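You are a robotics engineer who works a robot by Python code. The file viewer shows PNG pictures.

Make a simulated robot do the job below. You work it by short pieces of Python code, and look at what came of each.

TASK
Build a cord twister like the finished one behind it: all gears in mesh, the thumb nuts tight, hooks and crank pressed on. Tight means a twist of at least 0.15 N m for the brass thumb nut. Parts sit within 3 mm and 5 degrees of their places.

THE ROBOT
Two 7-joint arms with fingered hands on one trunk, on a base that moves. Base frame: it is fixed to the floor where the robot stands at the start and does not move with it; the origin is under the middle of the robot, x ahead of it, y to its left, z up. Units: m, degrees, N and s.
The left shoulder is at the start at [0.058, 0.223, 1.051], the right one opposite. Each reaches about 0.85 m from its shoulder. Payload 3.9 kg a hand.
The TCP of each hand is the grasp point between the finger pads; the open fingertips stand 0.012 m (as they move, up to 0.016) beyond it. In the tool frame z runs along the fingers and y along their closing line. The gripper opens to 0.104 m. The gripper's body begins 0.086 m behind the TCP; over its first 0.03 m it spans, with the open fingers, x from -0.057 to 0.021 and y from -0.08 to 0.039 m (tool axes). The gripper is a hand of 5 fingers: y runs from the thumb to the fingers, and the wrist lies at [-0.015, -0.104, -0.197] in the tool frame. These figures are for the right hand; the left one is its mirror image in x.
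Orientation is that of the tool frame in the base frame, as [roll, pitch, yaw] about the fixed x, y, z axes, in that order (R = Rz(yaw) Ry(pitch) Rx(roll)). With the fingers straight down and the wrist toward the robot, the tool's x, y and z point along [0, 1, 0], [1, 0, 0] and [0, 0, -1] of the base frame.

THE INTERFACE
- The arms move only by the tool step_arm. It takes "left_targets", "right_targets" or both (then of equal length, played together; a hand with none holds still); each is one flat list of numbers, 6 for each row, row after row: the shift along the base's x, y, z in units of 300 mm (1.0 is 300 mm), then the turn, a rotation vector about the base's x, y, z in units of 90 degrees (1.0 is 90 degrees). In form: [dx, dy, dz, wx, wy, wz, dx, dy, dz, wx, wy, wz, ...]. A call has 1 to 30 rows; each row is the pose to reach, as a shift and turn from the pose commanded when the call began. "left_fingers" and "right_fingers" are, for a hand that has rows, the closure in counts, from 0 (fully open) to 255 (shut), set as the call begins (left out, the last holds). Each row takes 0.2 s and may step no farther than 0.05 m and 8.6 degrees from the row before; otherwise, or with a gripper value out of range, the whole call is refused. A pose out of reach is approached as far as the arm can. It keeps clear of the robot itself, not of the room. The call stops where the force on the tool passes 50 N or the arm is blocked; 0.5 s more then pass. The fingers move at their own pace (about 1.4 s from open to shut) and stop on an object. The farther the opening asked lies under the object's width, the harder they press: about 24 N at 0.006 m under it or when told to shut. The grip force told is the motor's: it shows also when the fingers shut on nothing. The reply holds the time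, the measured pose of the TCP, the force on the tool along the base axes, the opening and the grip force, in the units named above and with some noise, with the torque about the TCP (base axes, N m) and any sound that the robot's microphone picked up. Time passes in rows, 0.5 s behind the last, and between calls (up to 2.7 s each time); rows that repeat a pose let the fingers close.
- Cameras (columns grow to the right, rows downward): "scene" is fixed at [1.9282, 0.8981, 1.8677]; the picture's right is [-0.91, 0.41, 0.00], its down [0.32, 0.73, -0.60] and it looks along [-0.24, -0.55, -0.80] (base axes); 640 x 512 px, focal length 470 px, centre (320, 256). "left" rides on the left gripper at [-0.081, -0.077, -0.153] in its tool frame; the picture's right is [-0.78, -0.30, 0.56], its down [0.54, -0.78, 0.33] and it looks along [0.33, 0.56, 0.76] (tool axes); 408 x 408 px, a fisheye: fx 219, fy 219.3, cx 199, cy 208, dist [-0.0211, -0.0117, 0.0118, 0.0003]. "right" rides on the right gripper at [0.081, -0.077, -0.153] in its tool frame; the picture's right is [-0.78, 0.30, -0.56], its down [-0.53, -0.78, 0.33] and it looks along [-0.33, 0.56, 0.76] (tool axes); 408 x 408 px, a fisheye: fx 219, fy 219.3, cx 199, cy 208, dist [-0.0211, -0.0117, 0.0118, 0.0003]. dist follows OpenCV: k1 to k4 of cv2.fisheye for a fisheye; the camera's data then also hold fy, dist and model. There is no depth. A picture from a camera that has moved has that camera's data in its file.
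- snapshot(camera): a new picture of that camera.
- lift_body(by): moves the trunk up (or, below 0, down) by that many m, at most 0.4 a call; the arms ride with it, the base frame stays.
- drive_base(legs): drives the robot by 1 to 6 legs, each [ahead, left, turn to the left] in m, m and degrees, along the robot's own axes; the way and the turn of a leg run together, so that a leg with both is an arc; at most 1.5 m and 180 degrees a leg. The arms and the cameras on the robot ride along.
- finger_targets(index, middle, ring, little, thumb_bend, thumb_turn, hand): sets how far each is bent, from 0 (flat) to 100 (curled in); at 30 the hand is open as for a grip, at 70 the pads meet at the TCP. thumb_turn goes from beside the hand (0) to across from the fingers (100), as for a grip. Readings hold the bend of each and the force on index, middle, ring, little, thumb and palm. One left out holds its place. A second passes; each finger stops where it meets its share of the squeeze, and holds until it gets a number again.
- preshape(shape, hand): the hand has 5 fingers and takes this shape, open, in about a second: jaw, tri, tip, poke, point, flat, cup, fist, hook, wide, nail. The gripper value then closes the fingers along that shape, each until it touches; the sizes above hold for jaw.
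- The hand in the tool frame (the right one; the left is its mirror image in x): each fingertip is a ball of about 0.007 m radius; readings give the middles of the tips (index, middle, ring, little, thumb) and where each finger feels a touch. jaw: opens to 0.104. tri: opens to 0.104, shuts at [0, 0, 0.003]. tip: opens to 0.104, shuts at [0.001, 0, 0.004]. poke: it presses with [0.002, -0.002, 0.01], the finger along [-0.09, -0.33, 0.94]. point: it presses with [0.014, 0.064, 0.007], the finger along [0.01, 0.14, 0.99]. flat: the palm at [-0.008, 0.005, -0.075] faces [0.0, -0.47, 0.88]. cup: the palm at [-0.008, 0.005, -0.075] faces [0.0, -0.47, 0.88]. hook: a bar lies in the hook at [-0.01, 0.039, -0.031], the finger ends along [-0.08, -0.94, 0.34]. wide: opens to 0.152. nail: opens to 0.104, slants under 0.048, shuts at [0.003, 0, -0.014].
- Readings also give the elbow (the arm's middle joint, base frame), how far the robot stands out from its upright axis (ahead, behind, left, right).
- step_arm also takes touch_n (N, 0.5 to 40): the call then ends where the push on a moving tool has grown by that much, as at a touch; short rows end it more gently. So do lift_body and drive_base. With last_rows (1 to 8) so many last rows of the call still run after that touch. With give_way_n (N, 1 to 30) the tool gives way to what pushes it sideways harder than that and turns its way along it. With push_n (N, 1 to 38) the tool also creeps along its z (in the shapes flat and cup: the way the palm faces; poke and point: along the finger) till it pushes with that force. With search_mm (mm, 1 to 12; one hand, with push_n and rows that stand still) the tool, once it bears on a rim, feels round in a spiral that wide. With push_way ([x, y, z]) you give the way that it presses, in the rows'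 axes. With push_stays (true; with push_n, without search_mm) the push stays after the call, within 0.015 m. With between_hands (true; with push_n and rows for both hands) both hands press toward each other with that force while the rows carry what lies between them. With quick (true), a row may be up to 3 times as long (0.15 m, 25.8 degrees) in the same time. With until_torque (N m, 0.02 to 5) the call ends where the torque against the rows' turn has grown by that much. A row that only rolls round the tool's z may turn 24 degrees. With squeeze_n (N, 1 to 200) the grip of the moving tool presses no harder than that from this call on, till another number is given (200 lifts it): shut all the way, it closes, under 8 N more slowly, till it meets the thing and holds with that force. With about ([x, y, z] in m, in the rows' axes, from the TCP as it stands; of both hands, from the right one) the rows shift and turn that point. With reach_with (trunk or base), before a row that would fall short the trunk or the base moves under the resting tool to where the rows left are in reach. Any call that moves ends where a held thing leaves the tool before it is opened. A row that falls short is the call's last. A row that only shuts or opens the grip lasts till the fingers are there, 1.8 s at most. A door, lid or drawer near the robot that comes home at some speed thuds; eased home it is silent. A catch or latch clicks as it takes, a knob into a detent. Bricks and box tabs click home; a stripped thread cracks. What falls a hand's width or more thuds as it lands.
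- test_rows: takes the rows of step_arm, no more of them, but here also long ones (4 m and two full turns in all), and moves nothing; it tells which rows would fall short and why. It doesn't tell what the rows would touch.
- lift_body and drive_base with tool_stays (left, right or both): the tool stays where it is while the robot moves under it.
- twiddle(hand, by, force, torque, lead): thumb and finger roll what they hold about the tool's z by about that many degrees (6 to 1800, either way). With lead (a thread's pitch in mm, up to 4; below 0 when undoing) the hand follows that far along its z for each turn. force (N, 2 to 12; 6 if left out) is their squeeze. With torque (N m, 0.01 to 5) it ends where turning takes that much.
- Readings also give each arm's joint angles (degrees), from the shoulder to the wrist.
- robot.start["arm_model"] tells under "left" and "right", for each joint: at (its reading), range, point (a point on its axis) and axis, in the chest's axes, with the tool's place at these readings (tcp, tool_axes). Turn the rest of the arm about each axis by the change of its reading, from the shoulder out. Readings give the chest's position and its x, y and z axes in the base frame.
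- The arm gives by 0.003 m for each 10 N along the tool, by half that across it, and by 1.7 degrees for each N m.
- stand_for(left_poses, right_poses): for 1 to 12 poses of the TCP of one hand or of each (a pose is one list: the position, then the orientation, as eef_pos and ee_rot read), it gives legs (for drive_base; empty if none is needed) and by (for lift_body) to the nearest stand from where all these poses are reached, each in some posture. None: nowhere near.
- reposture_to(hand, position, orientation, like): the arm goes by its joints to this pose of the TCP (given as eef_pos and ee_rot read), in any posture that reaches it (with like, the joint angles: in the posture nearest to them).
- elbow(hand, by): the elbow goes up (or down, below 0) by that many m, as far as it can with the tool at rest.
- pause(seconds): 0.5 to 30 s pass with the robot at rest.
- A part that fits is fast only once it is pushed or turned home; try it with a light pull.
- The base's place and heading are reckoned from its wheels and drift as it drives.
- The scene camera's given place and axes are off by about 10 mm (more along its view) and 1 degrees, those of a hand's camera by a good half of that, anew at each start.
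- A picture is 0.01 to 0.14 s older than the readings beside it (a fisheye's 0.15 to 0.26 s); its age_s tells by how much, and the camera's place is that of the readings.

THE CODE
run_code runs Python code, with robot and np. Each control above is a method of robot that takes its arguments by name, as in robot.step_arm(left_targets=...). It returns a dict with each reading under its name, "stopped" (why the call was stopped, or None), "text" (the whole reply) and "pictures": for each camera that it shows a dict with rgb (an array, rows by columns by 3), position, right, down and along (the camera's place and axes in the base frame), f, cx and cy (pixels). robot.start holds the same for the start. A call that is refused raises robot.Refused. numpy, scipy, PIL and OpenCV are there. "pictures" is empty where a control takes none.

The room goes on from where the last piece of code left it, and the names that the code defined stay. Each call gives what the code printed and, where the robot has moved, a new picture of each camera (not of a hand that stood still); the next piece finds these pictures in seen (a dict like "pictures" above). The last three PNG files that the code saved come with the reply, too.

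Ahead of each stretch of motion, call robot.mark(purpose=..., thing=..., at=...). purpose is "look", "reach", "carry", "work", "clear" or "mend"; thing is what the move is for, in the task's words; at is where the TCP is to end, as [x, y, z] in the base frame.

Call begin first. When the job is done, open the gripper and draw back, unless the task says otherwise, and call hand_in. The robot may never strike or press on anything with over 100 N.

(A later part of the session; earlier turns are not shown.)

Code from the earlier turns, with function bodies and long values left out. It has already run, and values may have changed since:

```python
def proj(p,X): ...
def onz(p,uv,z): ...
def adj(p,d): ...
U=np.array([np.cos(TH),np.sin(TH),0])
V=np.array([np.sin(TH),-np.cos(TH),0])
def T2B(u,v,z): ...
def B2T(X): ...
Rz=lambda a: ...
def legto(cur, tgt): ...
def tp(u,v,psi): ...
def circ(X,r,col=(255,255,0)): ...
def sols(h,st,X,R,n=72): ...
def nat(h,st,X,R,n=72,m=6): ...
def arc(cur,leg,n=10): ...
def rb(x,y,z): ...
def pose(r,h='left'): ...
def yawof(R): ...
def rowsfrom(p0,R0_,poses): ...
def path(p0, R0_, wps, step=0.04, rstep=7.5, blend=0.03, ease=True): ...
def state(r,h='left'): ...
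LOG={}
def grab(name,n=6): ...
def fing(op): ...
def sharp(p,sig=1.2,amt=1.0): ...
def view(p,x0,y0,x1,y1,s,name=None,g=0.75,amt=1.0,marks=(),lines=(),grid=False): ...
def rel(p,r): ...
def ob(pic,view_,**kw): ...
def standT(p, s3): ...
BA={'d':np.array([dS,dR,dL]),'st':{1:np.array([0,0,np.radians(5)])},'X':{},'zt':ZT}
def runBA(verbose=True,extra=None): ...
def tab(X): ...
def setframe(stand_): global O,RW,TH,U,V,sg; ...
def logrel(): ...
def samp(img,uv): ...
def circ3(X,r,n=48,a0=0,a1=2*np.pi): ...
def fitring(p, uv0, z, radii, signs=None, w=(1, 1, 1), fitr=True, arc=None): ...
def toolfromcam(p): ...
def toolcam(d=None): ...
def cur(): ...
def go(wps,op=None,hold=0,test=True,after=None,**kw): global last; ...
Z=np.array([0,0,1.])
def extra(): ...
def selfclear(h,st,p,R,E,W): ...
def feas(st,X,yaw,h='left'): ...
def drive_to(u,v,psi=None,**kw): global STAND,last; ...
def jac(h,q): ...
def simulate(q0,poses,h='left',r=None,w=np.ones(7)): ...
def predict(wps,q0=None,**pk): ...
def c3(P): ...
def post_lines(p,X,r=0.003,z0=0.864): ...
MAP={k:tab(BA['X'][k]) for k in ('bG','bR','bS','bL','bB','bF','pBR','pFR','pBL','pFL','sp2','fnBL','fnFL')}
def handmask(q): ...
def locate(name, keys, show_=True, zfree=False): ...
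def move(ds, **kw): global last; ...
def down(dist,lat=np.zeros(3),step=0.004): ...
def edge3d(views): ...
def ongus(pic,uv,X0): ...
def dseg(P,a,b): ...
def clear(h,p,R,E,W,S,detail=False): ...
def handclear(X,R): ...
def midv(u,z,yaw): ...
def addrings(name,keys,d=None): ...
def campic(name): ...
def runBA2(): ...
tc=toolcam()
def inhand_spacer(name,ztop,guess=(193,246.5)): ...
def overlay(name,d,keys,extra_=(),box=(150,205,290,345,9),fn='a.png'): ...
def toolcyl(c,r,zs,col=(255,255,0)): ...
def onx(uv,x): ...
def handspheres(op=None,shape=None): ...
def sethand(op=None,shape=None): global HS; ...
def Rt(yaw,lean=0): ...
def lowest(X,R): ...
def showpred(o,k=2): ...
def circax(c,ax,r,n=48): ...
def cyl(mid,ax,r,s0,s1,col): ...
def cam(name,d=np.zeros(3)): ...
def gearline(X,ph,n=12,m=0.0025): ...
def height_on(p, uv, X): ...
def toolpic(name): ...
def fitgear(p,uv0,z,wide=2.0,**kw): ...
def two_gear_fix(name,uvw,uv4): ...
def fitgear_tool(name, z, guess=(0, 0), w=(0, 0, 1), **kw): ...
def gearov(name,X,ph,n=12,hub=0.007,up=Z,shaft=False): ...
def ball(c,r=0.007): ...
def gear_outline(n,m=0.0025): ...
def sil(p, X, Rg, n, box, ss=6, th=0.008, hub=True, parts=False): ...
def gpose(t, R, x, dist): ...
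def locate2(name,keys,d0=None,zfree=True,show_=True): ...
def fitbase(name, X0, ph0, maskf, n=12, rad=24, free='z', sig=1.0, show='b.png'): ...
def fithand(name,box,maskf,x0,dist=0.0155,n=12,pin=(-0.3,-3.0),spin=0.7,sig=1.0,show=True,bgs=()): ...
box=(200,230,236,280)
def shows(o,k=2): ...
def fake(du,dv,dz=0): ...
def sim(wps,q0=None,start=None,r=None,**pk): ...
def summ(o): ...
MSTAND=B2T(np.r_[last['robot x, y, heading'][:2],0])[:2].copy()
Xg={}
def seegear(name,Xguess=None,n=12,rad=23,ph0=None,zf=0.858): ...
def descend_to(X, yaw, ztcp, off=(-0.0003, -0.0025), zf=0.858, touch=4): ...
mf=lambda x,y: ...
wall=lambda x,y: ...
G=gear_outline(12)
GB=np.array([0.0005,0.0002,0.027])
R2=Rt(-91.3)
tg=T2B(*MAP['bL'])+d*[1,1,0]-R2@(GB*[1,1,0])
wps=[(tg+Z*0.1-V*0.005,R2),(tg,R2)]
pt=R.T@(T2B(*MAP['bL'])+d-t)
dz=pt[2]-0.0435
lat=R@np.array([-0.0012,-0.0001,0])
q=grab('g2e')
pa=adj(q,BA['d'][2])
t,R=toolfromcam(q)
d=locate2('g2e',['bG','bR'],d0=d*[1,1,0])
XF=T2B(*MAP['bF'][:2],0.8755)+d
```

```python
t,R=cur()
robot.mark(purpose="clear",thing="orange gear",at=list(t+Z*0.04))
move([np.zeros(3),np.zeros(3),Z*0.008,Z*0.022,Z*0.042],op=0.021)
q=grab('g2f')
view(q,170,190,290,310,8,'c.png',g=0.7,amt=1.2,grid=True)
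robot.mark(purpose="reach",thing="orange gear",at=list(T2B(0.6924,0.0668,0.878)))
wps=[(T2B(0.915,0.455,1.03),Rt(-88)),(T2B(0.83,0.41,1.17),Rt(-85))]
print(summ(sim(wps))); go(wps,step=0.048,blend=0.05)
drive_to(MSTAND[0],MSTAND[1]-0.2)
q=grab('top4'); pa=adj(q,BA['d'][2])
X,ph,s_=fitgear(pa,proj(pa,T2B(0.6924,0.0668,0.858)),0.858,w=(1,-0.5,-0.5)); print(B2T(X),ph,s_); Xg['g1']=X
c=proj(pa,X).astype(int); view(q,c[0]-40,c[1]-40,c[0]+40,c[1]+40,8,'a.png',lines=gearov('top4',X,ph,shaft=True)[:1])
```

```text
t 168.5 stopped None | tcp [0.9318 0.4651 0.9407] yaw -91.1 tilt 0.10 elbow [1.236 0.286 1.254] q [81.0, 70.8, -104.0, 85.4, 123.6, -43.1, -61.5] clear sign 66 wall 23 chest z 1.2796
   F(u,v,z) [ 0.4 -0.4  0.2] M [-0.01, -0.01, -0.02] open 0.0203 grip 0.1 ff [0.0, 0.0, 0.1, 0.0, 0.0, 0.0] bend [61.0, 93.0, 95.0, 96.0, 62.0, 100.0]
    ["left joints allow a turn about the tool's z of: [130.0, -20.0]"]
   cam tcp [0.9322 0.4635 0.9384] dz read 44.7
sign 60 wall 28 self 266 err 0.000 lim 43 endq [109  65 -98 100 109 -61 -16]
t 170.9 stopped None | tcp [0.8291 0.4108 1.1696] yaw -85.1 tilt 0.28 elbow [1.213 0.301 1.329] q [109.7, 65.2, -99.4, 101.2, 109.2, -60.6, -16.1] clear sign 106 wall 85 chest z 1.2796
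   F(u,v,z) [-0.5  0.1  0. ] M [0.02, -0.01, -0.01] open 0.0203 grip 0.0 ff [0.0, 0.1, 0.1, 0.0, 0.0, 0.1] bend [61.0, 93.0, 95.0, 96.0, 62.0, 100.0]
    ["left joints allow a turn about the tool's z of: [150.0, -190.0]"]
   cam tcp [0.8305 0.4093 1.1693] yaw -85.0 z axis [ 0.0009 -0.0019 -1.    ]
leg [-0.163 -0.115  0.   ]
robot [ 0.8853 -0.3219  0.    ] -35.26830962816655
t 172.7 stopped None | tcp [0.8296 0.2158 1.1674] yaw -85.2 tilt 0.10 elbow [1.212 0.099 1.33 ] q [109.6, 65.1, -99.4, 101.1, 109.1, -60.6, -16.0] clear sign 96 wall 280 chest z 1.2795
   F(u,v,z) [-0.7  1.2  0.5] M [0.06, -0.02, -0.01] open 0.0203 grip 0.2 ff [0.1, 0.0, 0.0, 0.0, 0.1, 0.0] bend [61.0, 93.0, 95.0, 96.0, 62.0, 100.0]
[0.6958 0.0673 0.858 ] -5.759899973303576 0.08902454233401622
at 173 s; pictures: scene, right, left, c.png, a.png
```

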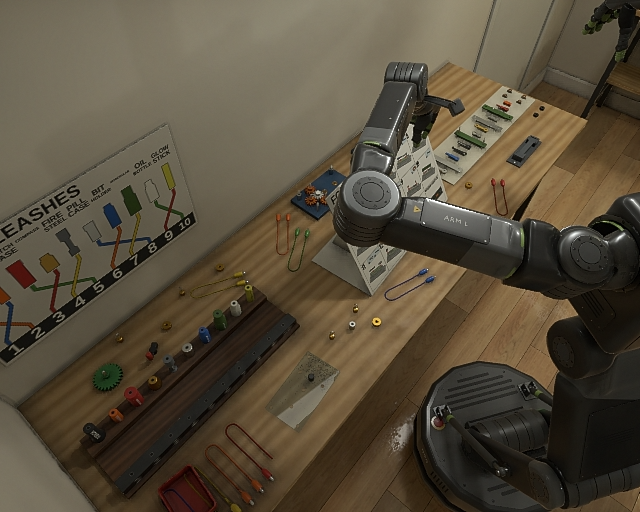

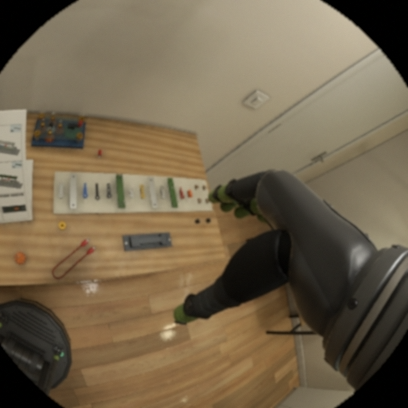

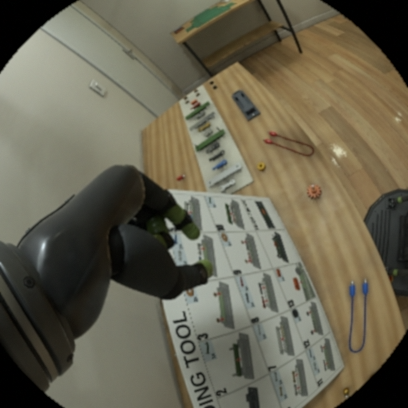

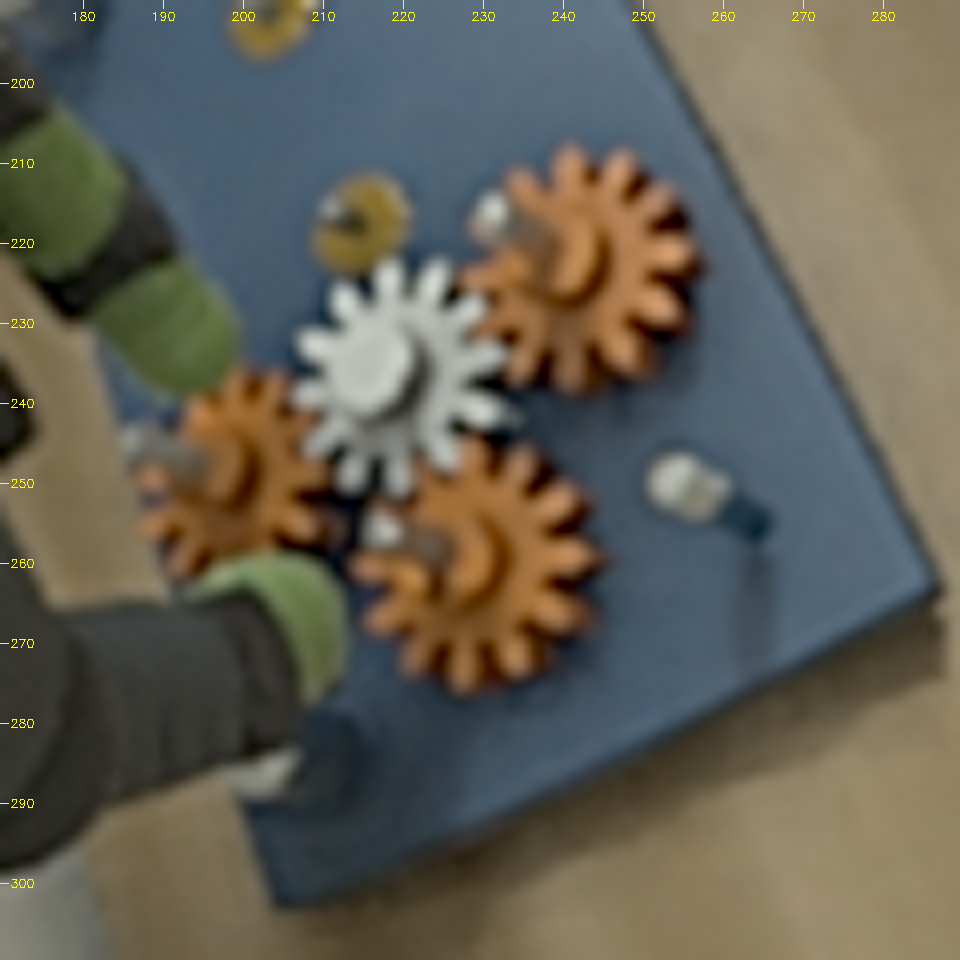

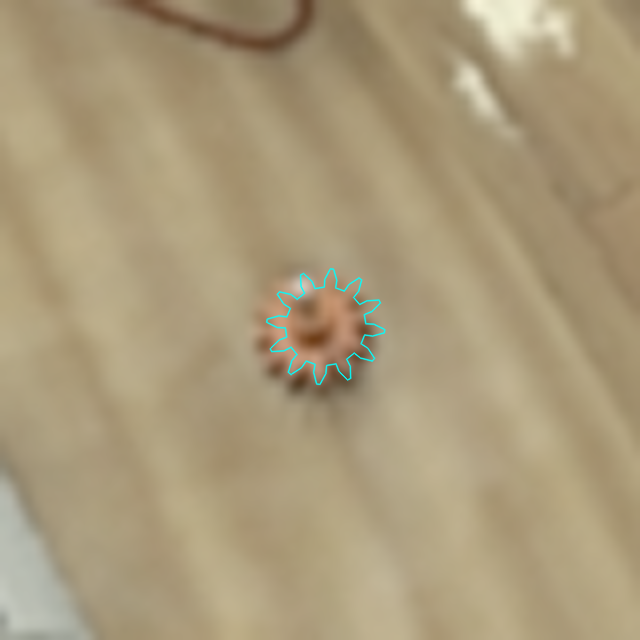

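```python
X=onz(pa,proj(pa,Xg['g1'])+np.array([-1.2,0.0]),0.858); print(B2T(X)); Xg['g1']=X
R2=Rt(-80); tg=X-R2@np.array([-0.0003,-0.0015,0]); tg[2]=0.910
wps=[(tg+Z*0.11+V*0.012+U*0.02,R2),(tg,R2)]
print(summ(sim(wps)))
go(wps,step=0.048,blend=0.05)
X,ph,gt=seegear('g1a',Xg['g1'])
```

```text
[0.6944 0.0697 0.858 ]
sign 88 wall 293 self 199 err 0.000 lim 27 endq [  80   39 -110  108   45  -38   47]
t 175.5 stopped None | tcp [0.6932 0.0679 0.9154] yaw -80.1 tilt 0.41 elbow [1.071 0.136 1.232] q [81.1, 39.0, -110.3, 108.7, 45.6, -38.5, 46.9] clear sign 93 wall 356 chest z 1.2788
   F(u,v,z) [ 0.1 -0.2 -0.3] M [0.0, 0.0, 0.02] open 0.0203 grip 0.0 ff [0.0, 0.0, 0.1, 0.0, 0.1, 0.0] bend [61.0, 93.0, 95.0, 96.0, 62.0, 100.0]
    ["left joints allow a turn about the tool's z of: [20.0, -140.0]"]
   cam tcp [0.6925 0.0668 0.9145] yaw -80.1 z axis [ 0.0034  0.005  -1.    ]
fit xy [ 0.45 -0.36  9.84] cost 356.5
[0.6936 0.068  0.8576] phase 9.8 tool [ 1.1 -0.7 57. ]
at 176 s; pictures: scene, right, left, b.png, a.png
```

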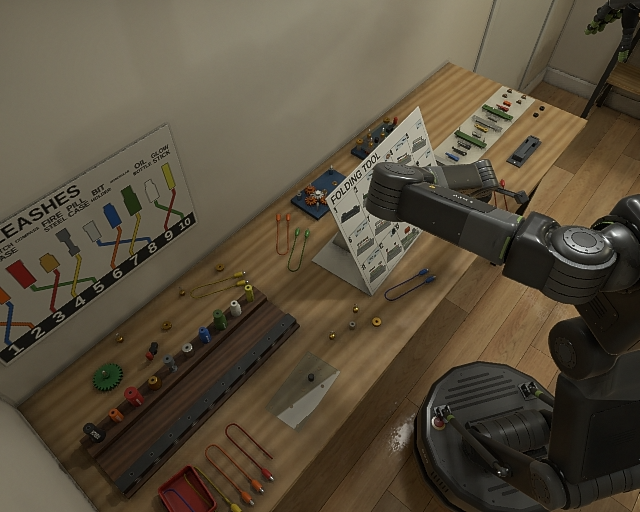

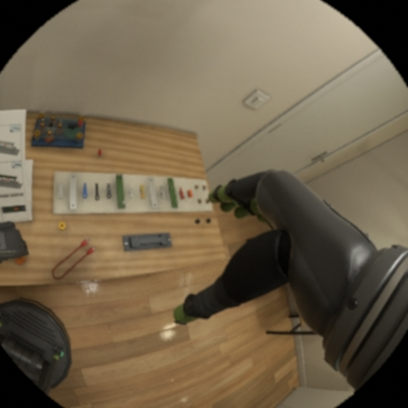

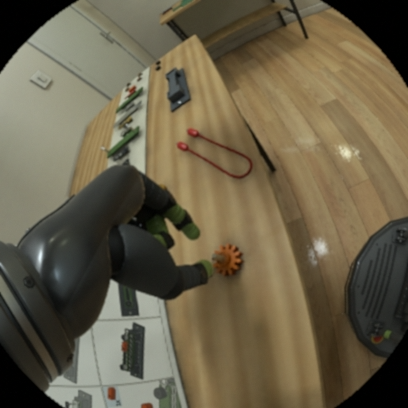

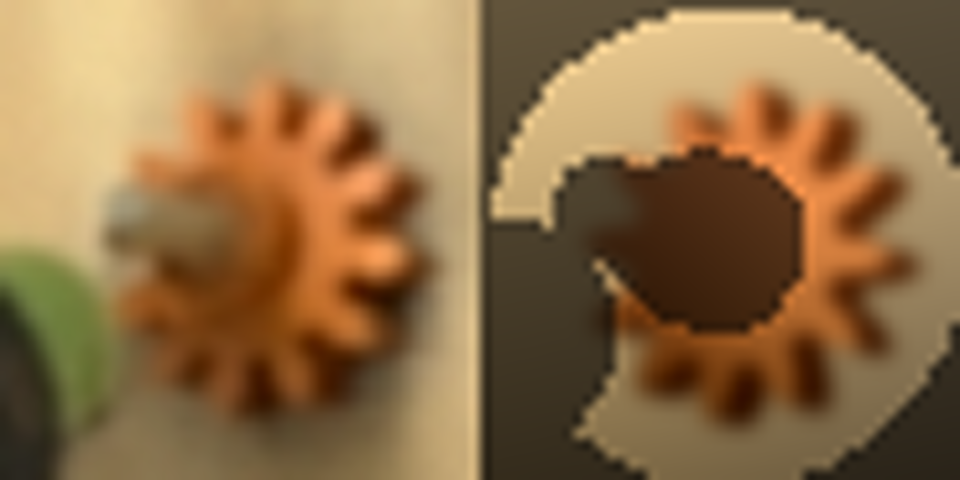

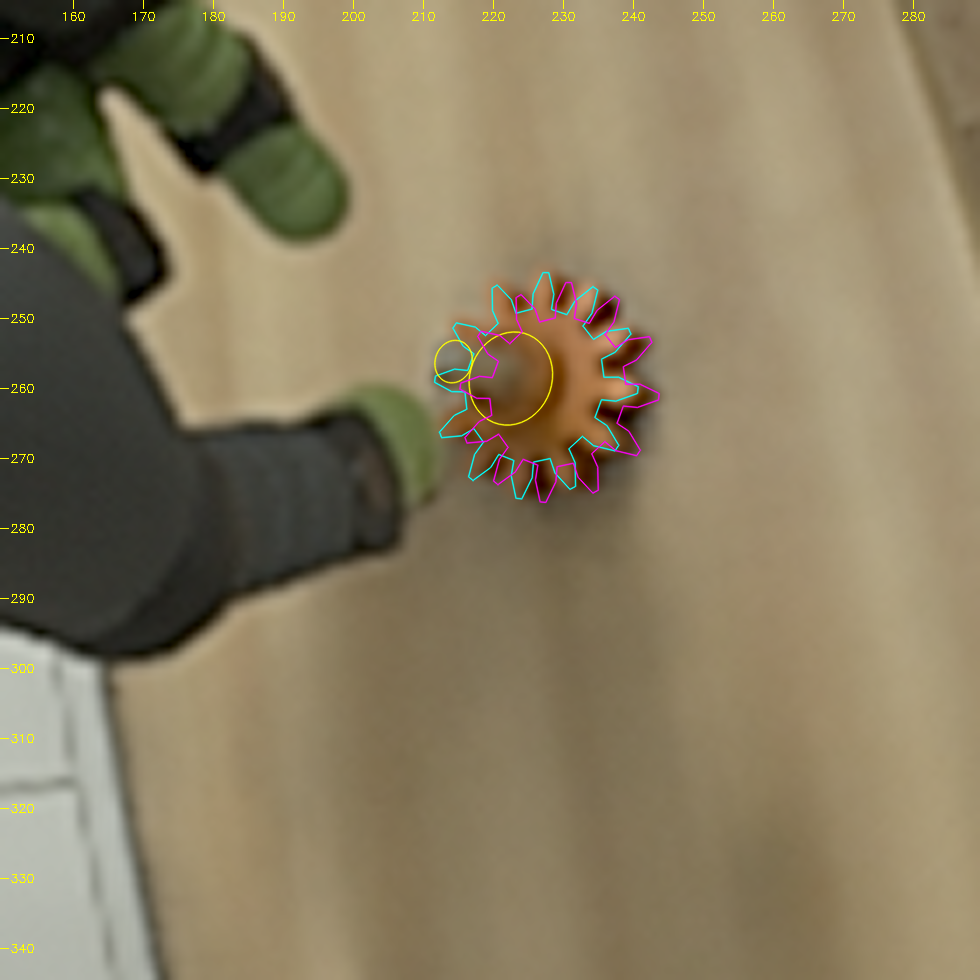

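```python
descend_to(X,-80,0.880,off=(-0.0003,-0.0012))
t,R=cur()
X1,ph1,gt=seegear('g1b',t+R@np.array([-0.0003,-0.0015,0.02]),ph0=[ph],rad=24)
if abs(gt[0]+0.0003)<0.0013 and abs(gt[1]+0.0015)<0.002:
    last=robot.step_arm(left_targets=[0.0]*6,left_fingers=255,squeeze_n=5); state(last); print(last['left_fingertips'])
```

```text
t 177.5 stopped None | tcp [0.6918 0.0698 0.8806] yaw -80.1 tilt 0.41 elbow [1.067 0.133 1.207] q [76.2, 37.8, -110.1, 104.8, 41.4, -36.3, 47.4] clear sign 74 wall 359 chest z 1.2788
   F(u,v,z) [-0.1 -0.4  1.5] M [-0.01, 0.01, -0.02] open 0.0203 grip 0.2 ff [0.0, 0.0, 0.1, 0.0, 0.0, 0.0] bend [61.0, 93.0, 95.0, 96.0, 62.0, 100.0]
    ["left joints allow a turn about the tool's z of: [20.0, -150.0]"]
   cam tcp [0.6919 0.0682 0.8806] dz read -34.8
fit xy [-0.43 -0.6  10.56] cost 224.5
[0.693  0.0672 0.858 ] phase 10.6 tool [-1.  -1.2 22.6]
t 179.0 stopped None | tcp [0.6919 0.07   0.8807] yaw -80.1 tilt 0.41 elbow [1.067 0.133 1.207] q [76.3, 37.8, -110.1, 104.8, 41.5, -36.2, 47.3] clear sign 74 wall 359 chest z 1.2788
   F(u,v,z) [-0.5  0.3  0.4] M [0.01, 0.0, 0.01] open 0.0 grip 2.5 ff [0.0, 0.1, 0.1, 0.0, 0.1, 0.0] bend [70.0, 96.0, 98.0, 99.0, 69.0, 100.0]
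    ["left joints allow a turn about the tool's z of: [20.0, -150.0]", 'left_mean force: [0.14, -0.09, 0.36]']
[[-0.002, 0.0024, 0.0033], [0.0079, -0.0038, -0.052], [0.0252, -0.0063, -0.0595], [0.0364, -0.0069, -0.0659], [0.0001, -0.008, 0.0027]]
at 179 s; pictures: scene, left, b.png, a.png
```

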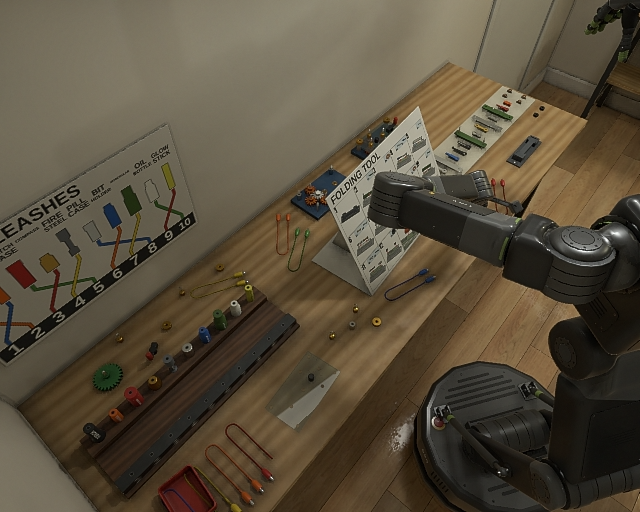

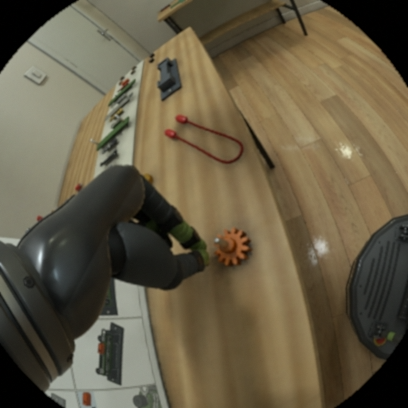

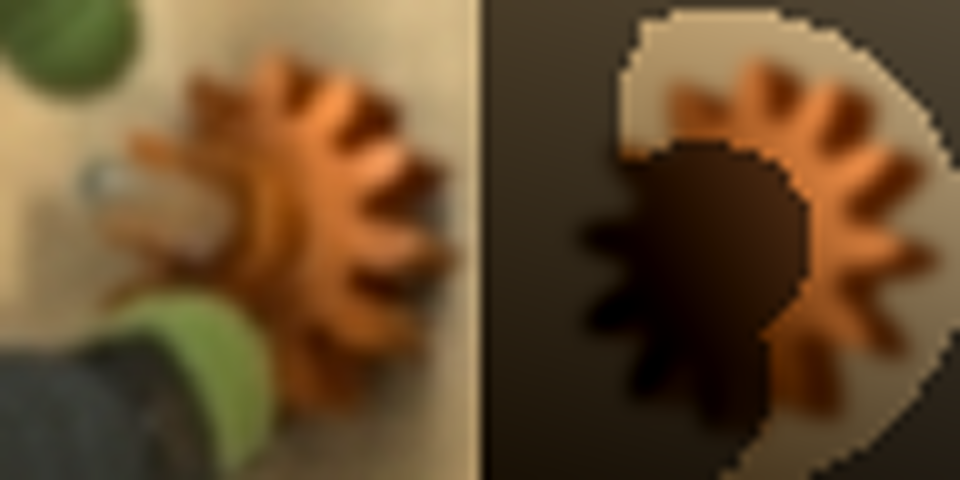

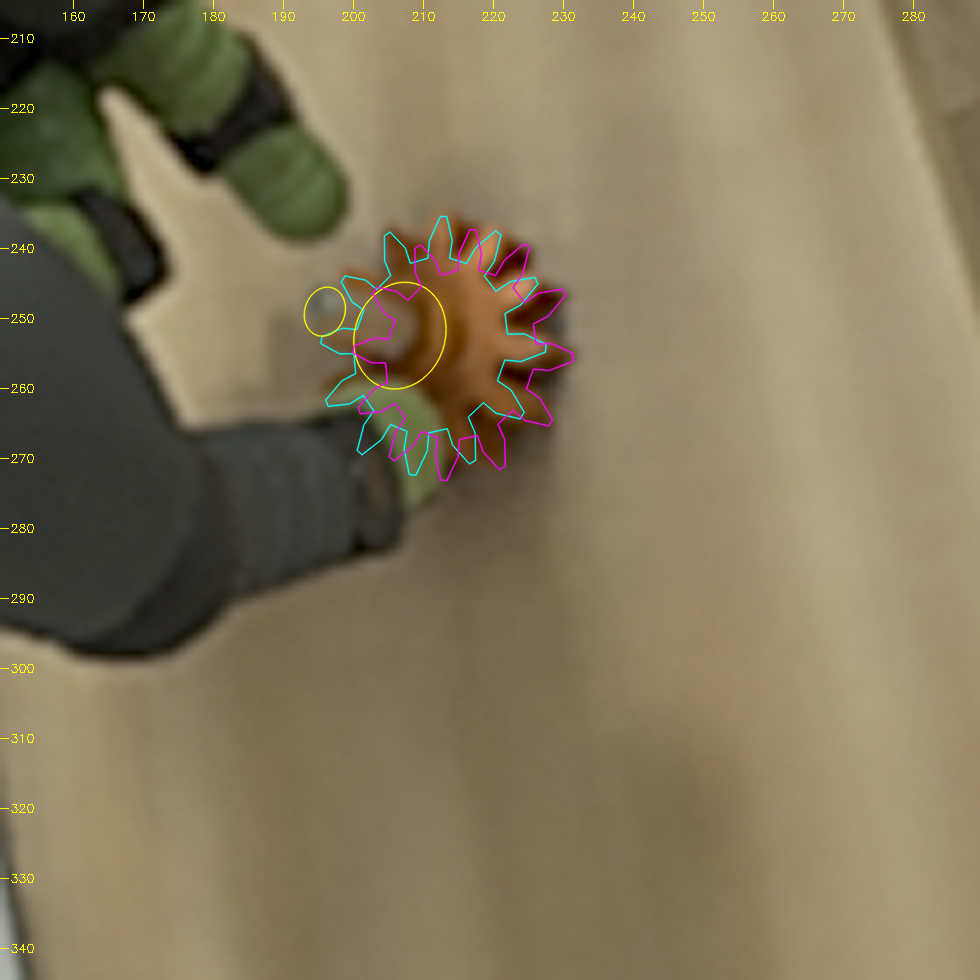

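```python
q=grab('g1c'); pa=adj(q,BA['d'][2])
X0=onz(pa,np.array([232.5,247.5]),0.858)
X,ph,gt=seegear('g1c',X0,ph0=[-10,0,10],rad=24)
view(LOG['g1c'],170,205,270,305,9,'c.png',g=0.7,amt=1.2,grid=True)
```

```text
fit xy [-1.92  2.16  5.4 ] cost 488.1
[0.6925 0.047  0.858 ] phase 5.4 tool [-21.1  -4.2  22.6]
at 182 s; pictures: b.png, a.png, c.png
```

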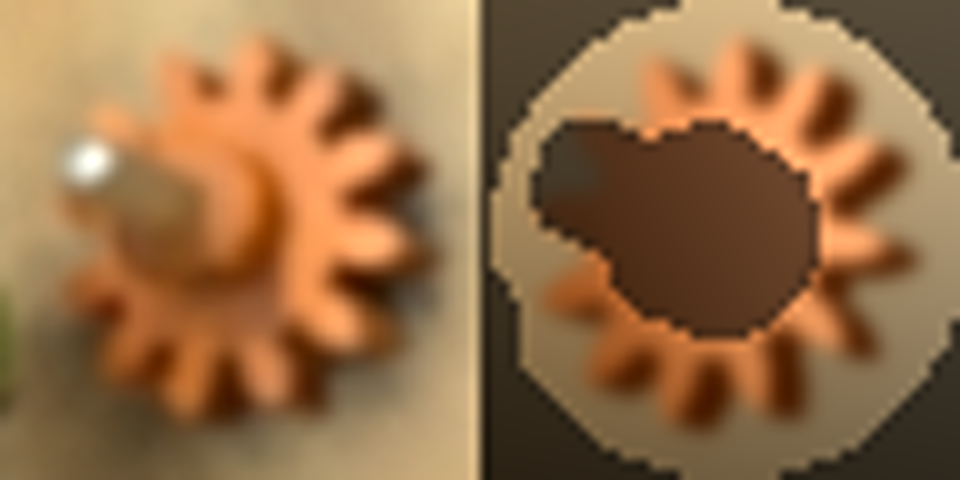

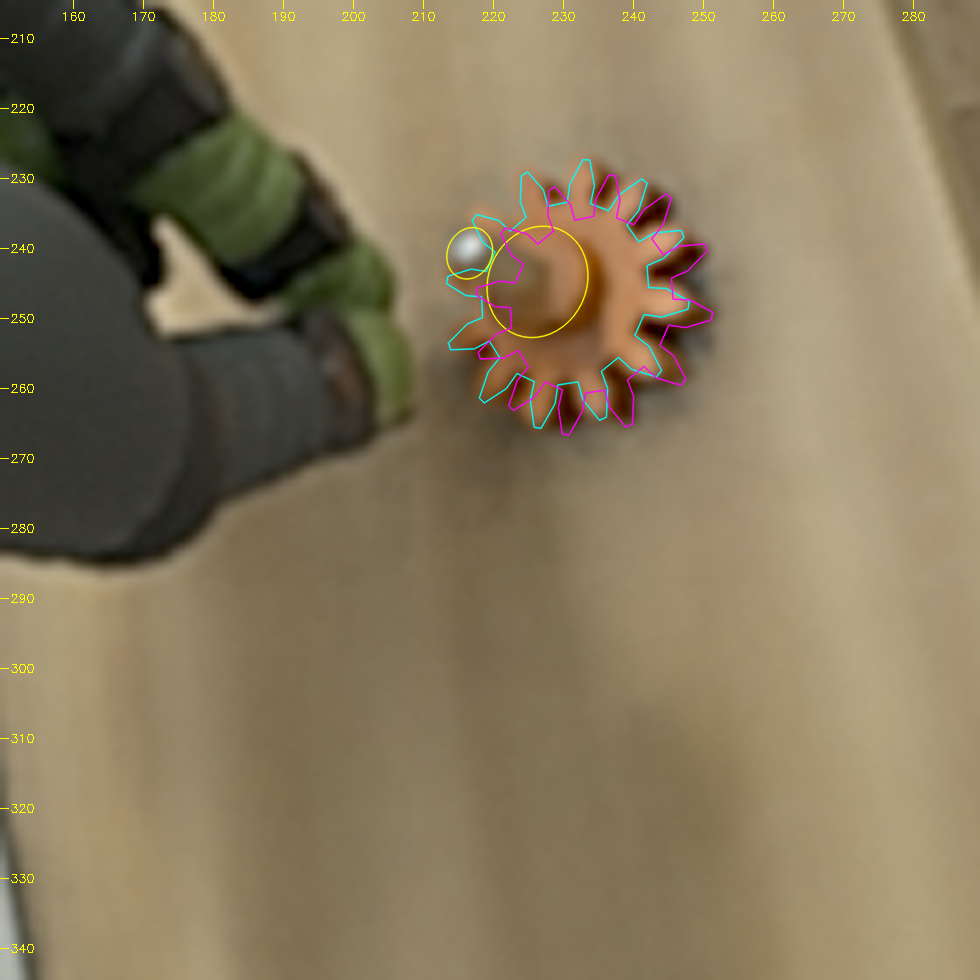

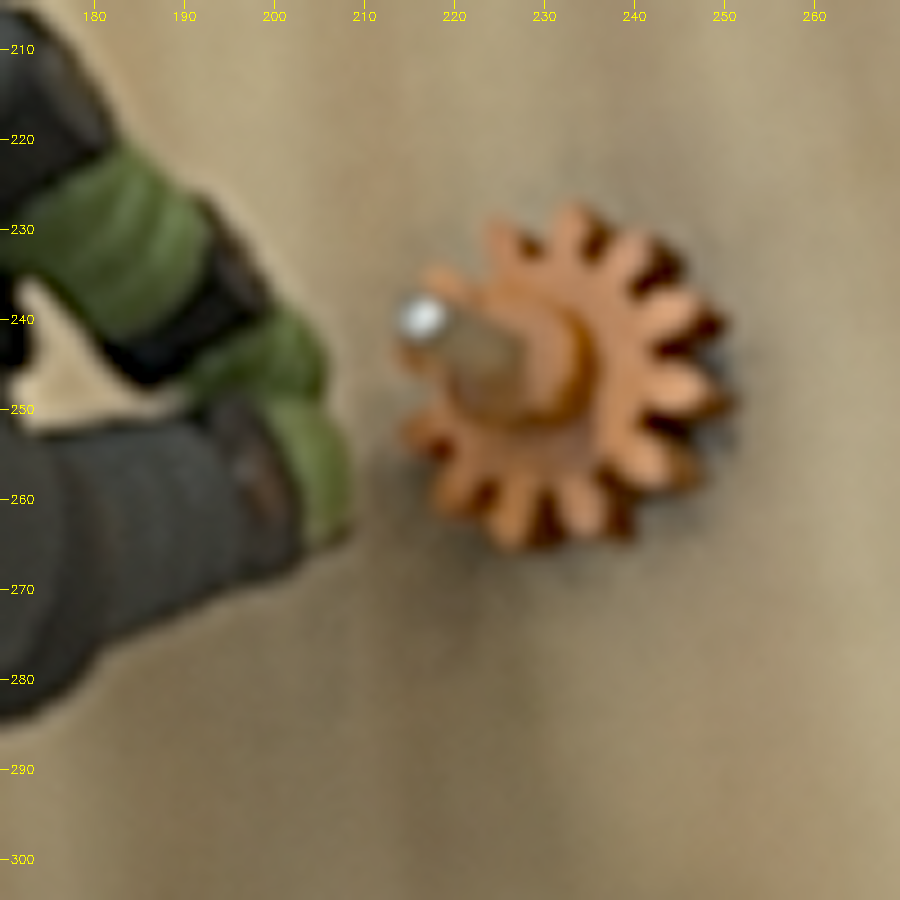

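```python
t,R=cur()
lat=R@np.array([gt[0]-0.0003,gt[1]+0.002,0]); lat[2]=0
robot.mark(purpose="mend",thing="orange gear",at=list(t+lat-Z*0.003))
move([np.zeros(3),np.zeros(3),lat*0.4,lat*0.85-Z*0.001,lat-Z*0.003],op=0.021)
t,R=cur()
X1,ph1,gt=seegear('g1d',t+R@np.array([0.0003,-0.002,0.02]),ph0=[ph],rad=24)
```

```text
t 186.8 stopped None | tcp [0.6911 0.0483 0.8782] yaw -80.1 tilt 0.41 elbow [1.061 0.129 1.199] q [74.0, 37.0, -108.6, 107.2, 37.4, -39.5, 50.7] clear sign 91 wall 363 chest z 1.2788
   F(u,v,z) [-0.3 -0.1  0.2] M [-0.01, 0.01, -0.02] open 0.0191 grip 0.1 ff [0.0, 0.0, 0.0, 0.0, 0.1, 0.0] bend [61.0, 93.0, 95.0, 96.0, 62.0, 100.0]
    ["left joints allow a turn about the tool's z of: [20.0, -140.0]"]
   cam tcp [0.6921 0.0483 0.8774] dz read -2.5
fit xy [ 0.35 -0.08  6.58] cost 163.5
[0.6946 0.0483 0.8576] phase 6.6 tool [ 0.3 -2.4 19.8]
at 187 s; pictures: scene, left, b.png, a.png
```

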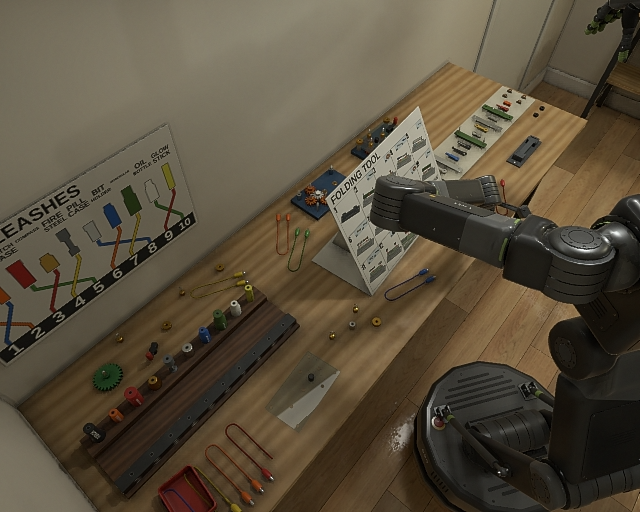

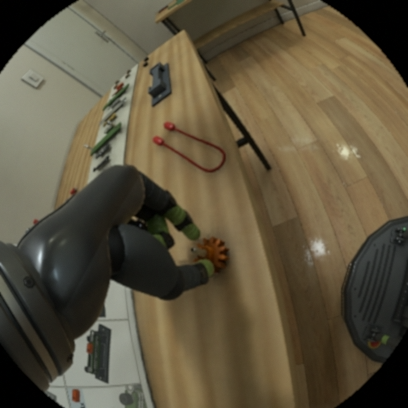

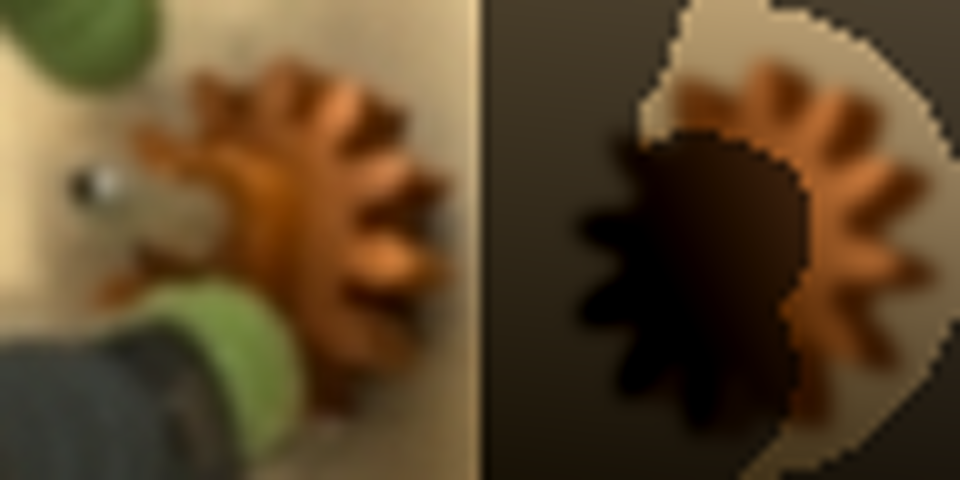

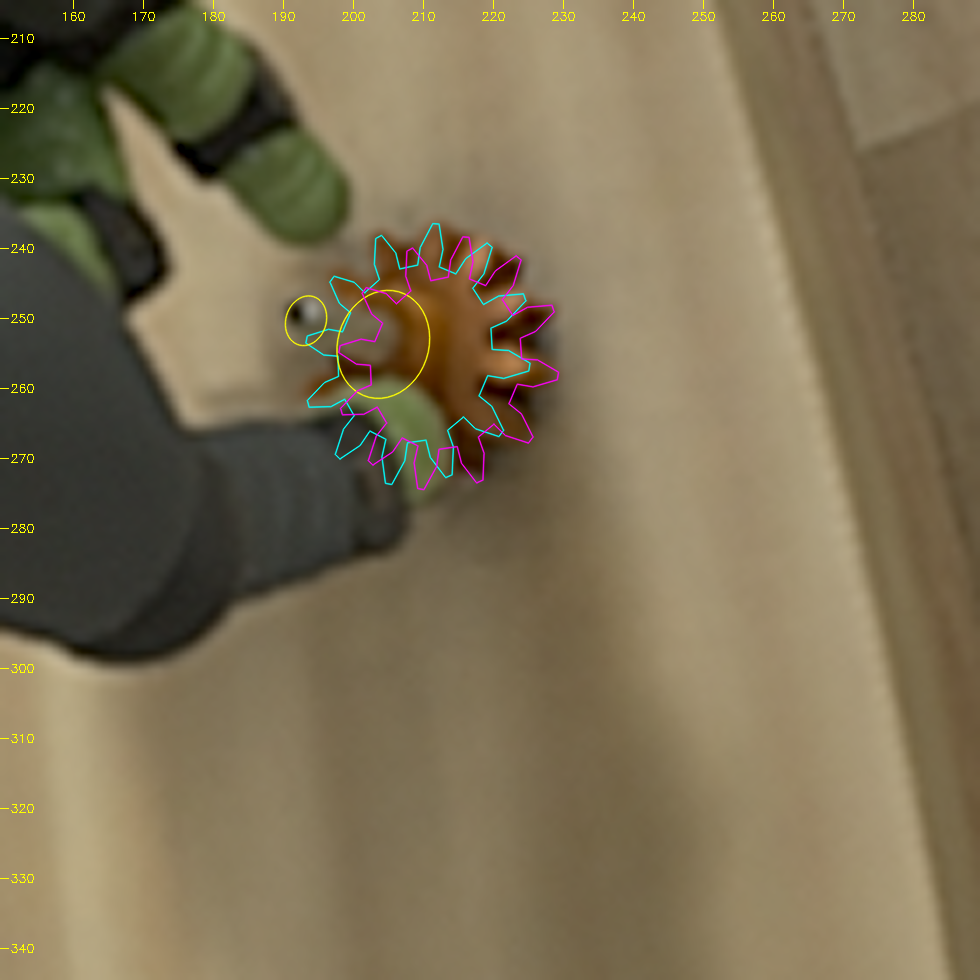

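```python
last=robot.step_arm(left_targets=[0.0]*6,left_fingers=255,squeeze_n=4); state(last); print(last['left_fingertips'])
q=grab('g1e'); view(q,170,205,270,305,9,'c.png',g=0.7,amt=1.2,grid=True)
```

```text
t 188.1 stopped None | tcp [0.6914 0.0483 0.8782] yaw -80.1 tilt 0.41 elbow [1.061 0.129 1.199] q [74.0, 37.0, -108.6, 107.2, 37.4, -39.5, 50.7] clear sign 92 wall 363 chest z 1.2788
   F(u,v,z) [ 0.2 -0.6  2.3] M [-0.06, 0.03, 0.01] open 0.0004 grip 3.4 ff [5.6, 0.0, 0.0, 0.0, 4.6, 0.0] bend [68.0, 95.0, 97.0, 98.0, 68.0, 100.0]
    ["left joints allow a turn about the tool's z of: [20.0, -140.0]", 'left_mean force: [0.06, 0.1, 0.51]', 'left_touch: [[-0.0011, 0.0015, 0.0055], -, -, -, [-0.0001, -0.0044, 0.0027]]']
[[-0.0006, 0.0061, 0.0041], [0.0095, -0.004, -0.0512], [0.0239, -0.0072, -0.0585], [0.0348, -0.008, -0.0648], [0.0001, -0.0097, 0.0032]]
at 188 s; pictures: scene, left, c.png
```

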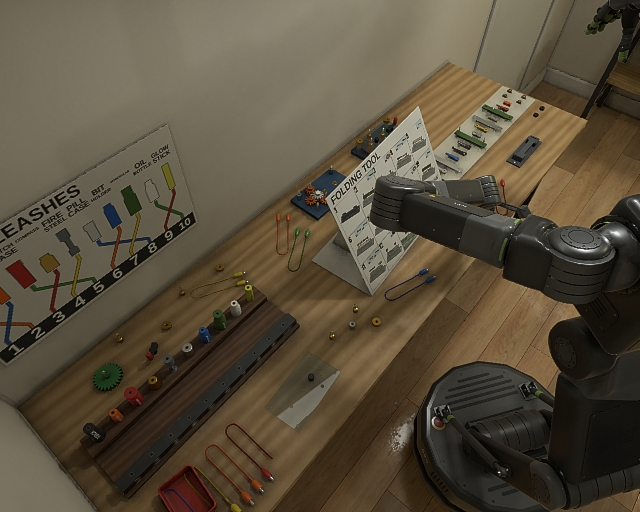

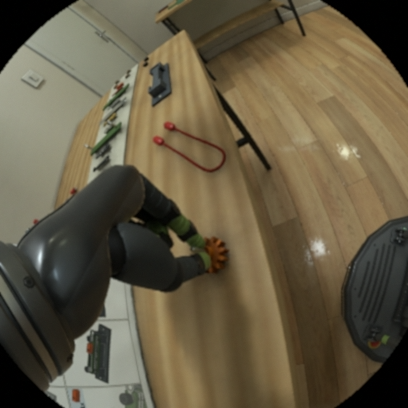

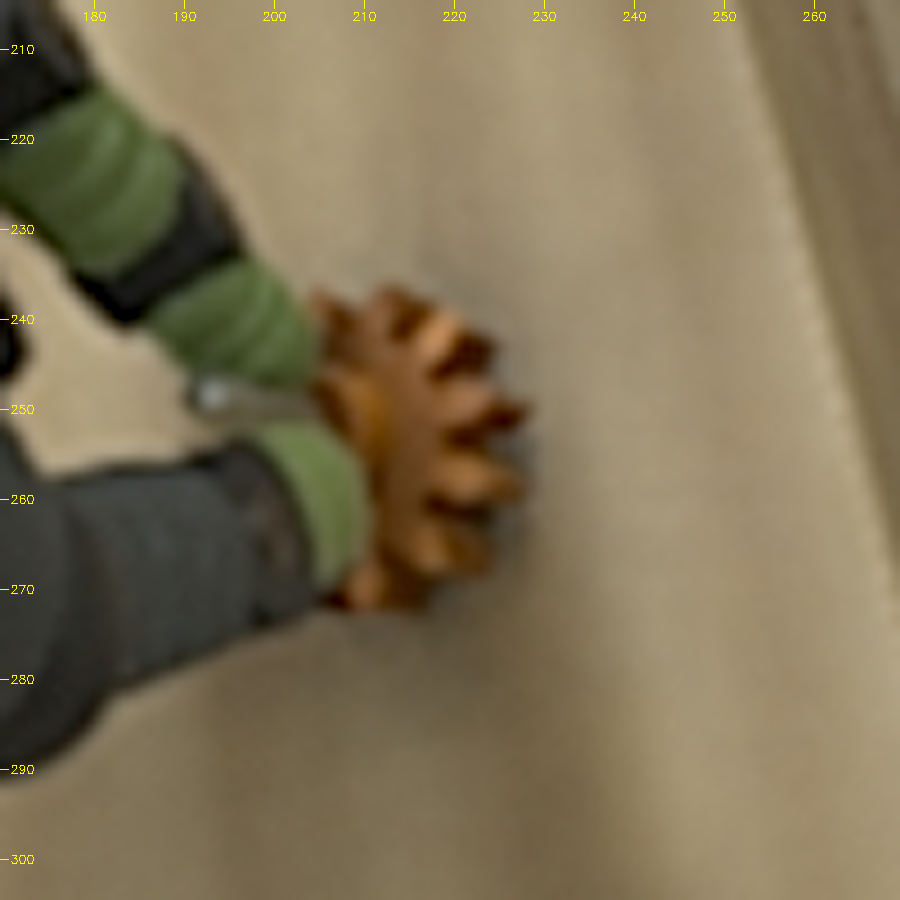

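```python
t,R=cur()
robot.mark(purpose="carry",thing="orange gear",at=list(T2B(0.8739,0.4612,0.895)))
wps=[(t+Z*0.02,R),(t+Z*0.13+V*0.02+U*0.02,Rt(-80)),(T2B(0.83,0.215,1.18),Rt(-80))]
print(summ(sim(wps))); go(wps,step=0.045,blend=0.04)
ff=last['left_finger forces']; assert ff[0]>2.5 and ff[4]>2.5
drive_to(MSTAND[0],MSTAND[1])
q=grab('top5'); pa=adj(q,BA['d'][2])
d=locate2('top5',['bR','bG'],zfree=False,d0=(-0.002*U+0.002*V))
view(q,150,150,330,380,4,'c.png',lines=[proj(pa,circ3(T2B(*MAP[k])+d,0.008)) for k in ('bR','bG')])
tips=q['tips']; print(tips[[0,4]]); c0,c4=proj(tc,tips[0]),proj(tc,tips[4])
mf=lambda x,y:(np.hypot(x-c0[0],y-c0[1])>9.5)&(np.hypot(x-c4[0],y-c4[1])>11)&(x>205)&(np.hypot(x-206,y-250)>7)
e1,e2=[proj(pa,T2B(u_,0.559,0.85)+d) for u_ in (0.72,0.86)]
wall=lambda x,y:(x-e1[0])*(e2[1]-e1[1])-(y-e1[1])*(e2[0]-e1[0])<0
x,X,Rg,up=fithand('top5',box,mf,[[-0.6,-1.5,0,0,p_] for p_ in (-8,0,8)],dist=0.0155,pin=(-0.6,-1.3),bgs=[wall])
view(q,170,215,250,295,12,'a.png',g=0.7,amt=1.2,lines=[proj(pa,X+G@Rg.T),(proj(pa,X+(G-Z*0.008)@Rg.T),(255,0,255))],grid=True)
```

```text
sign 99 wall 280 self 185 err 0.000 lim 26 endq [111  65 -99 101 106 -61 -10]
t 191.2 stopped None | tcp [0.8311 0.216  1.18  ] yaw -80.1 tilt 0.32 elbow [1.211 0.098 1.331] q [111.5, 65.3, -99.8, 102.0, 106.4, -60.8, -9.2] clear sign 102 wall 279 chest z 1.279
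   F(u,v,z) [-0.1 -0.1  0.2] M [-0.02, -0.01, 0.0] open 0.0001 grip 4.0 ff [4.6, 0.0, 0.1, 0.1, 4.6, 0.0] bend [68.0, 98.0, 100.0, 100.0, 68.0, 100.0]
    ["left joints allow a turn about the tool's z of: [150.0, -190.0]", 'left_touch: [[-0.0004, 0.0013, 0.0051], -, -, -, [-0.0001, -0.0047, 0.0047]]']
   cam tcp [0.8307 0.2132 1.1791] yaw -80.0 z axis [-0.0009 -0.0046 -1.    ]
leg [0.158 0.115 0.   ]
robot [ 0.8872 -0.1333  0.    ] -35.06830962816656
t 193.4 stopped None | tcp [0.8315 0.4112 1.1799] yaw -80.1 tilt 0.36 elbow [1.218 0.292 1.334] q [111.5, 65.3, -99.7, 101.9, 106.4, -60.8, -9.2] clear sign 110 wall 84 chest z 1.2791
   F(u,v,z) [-1.1  0.3 -0.2] M [0.01, -0.01, -0.02] open 0.0001 grip 3.7 ff [4.6, 0.0, 0.0, 0.0, 4.5, 0.0] bend [68.0, 98.0, 100.0, 100.0, 68.0, 100.0]
    ['left_touch: [[-0.0008, 0.0021, 0.0056], -, -, -, [0.0, -0.0046, 0.0039]]']
map shift (u,v,z) mm [-1.1   0.59 -0.01] {'bR': ([0.09, 0.02], 8.2, True), 'bG': ([-0.09, -0.02], 8.3, True)}
[[-0.0014  0.0064  0.0047]
 [ 0.0001 -0.0097  0.0032]]
fit [-0.42 -1.48  1.24 -0.56  2.26] cost 374.2 face (tool) [ 0.8 -2.  19.4] bottom (tool) [ 1.4 -2.3 27.4] tilt 4.7
at 193 s; pictures: scene, right, left, c.png, b.png, a.png
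```

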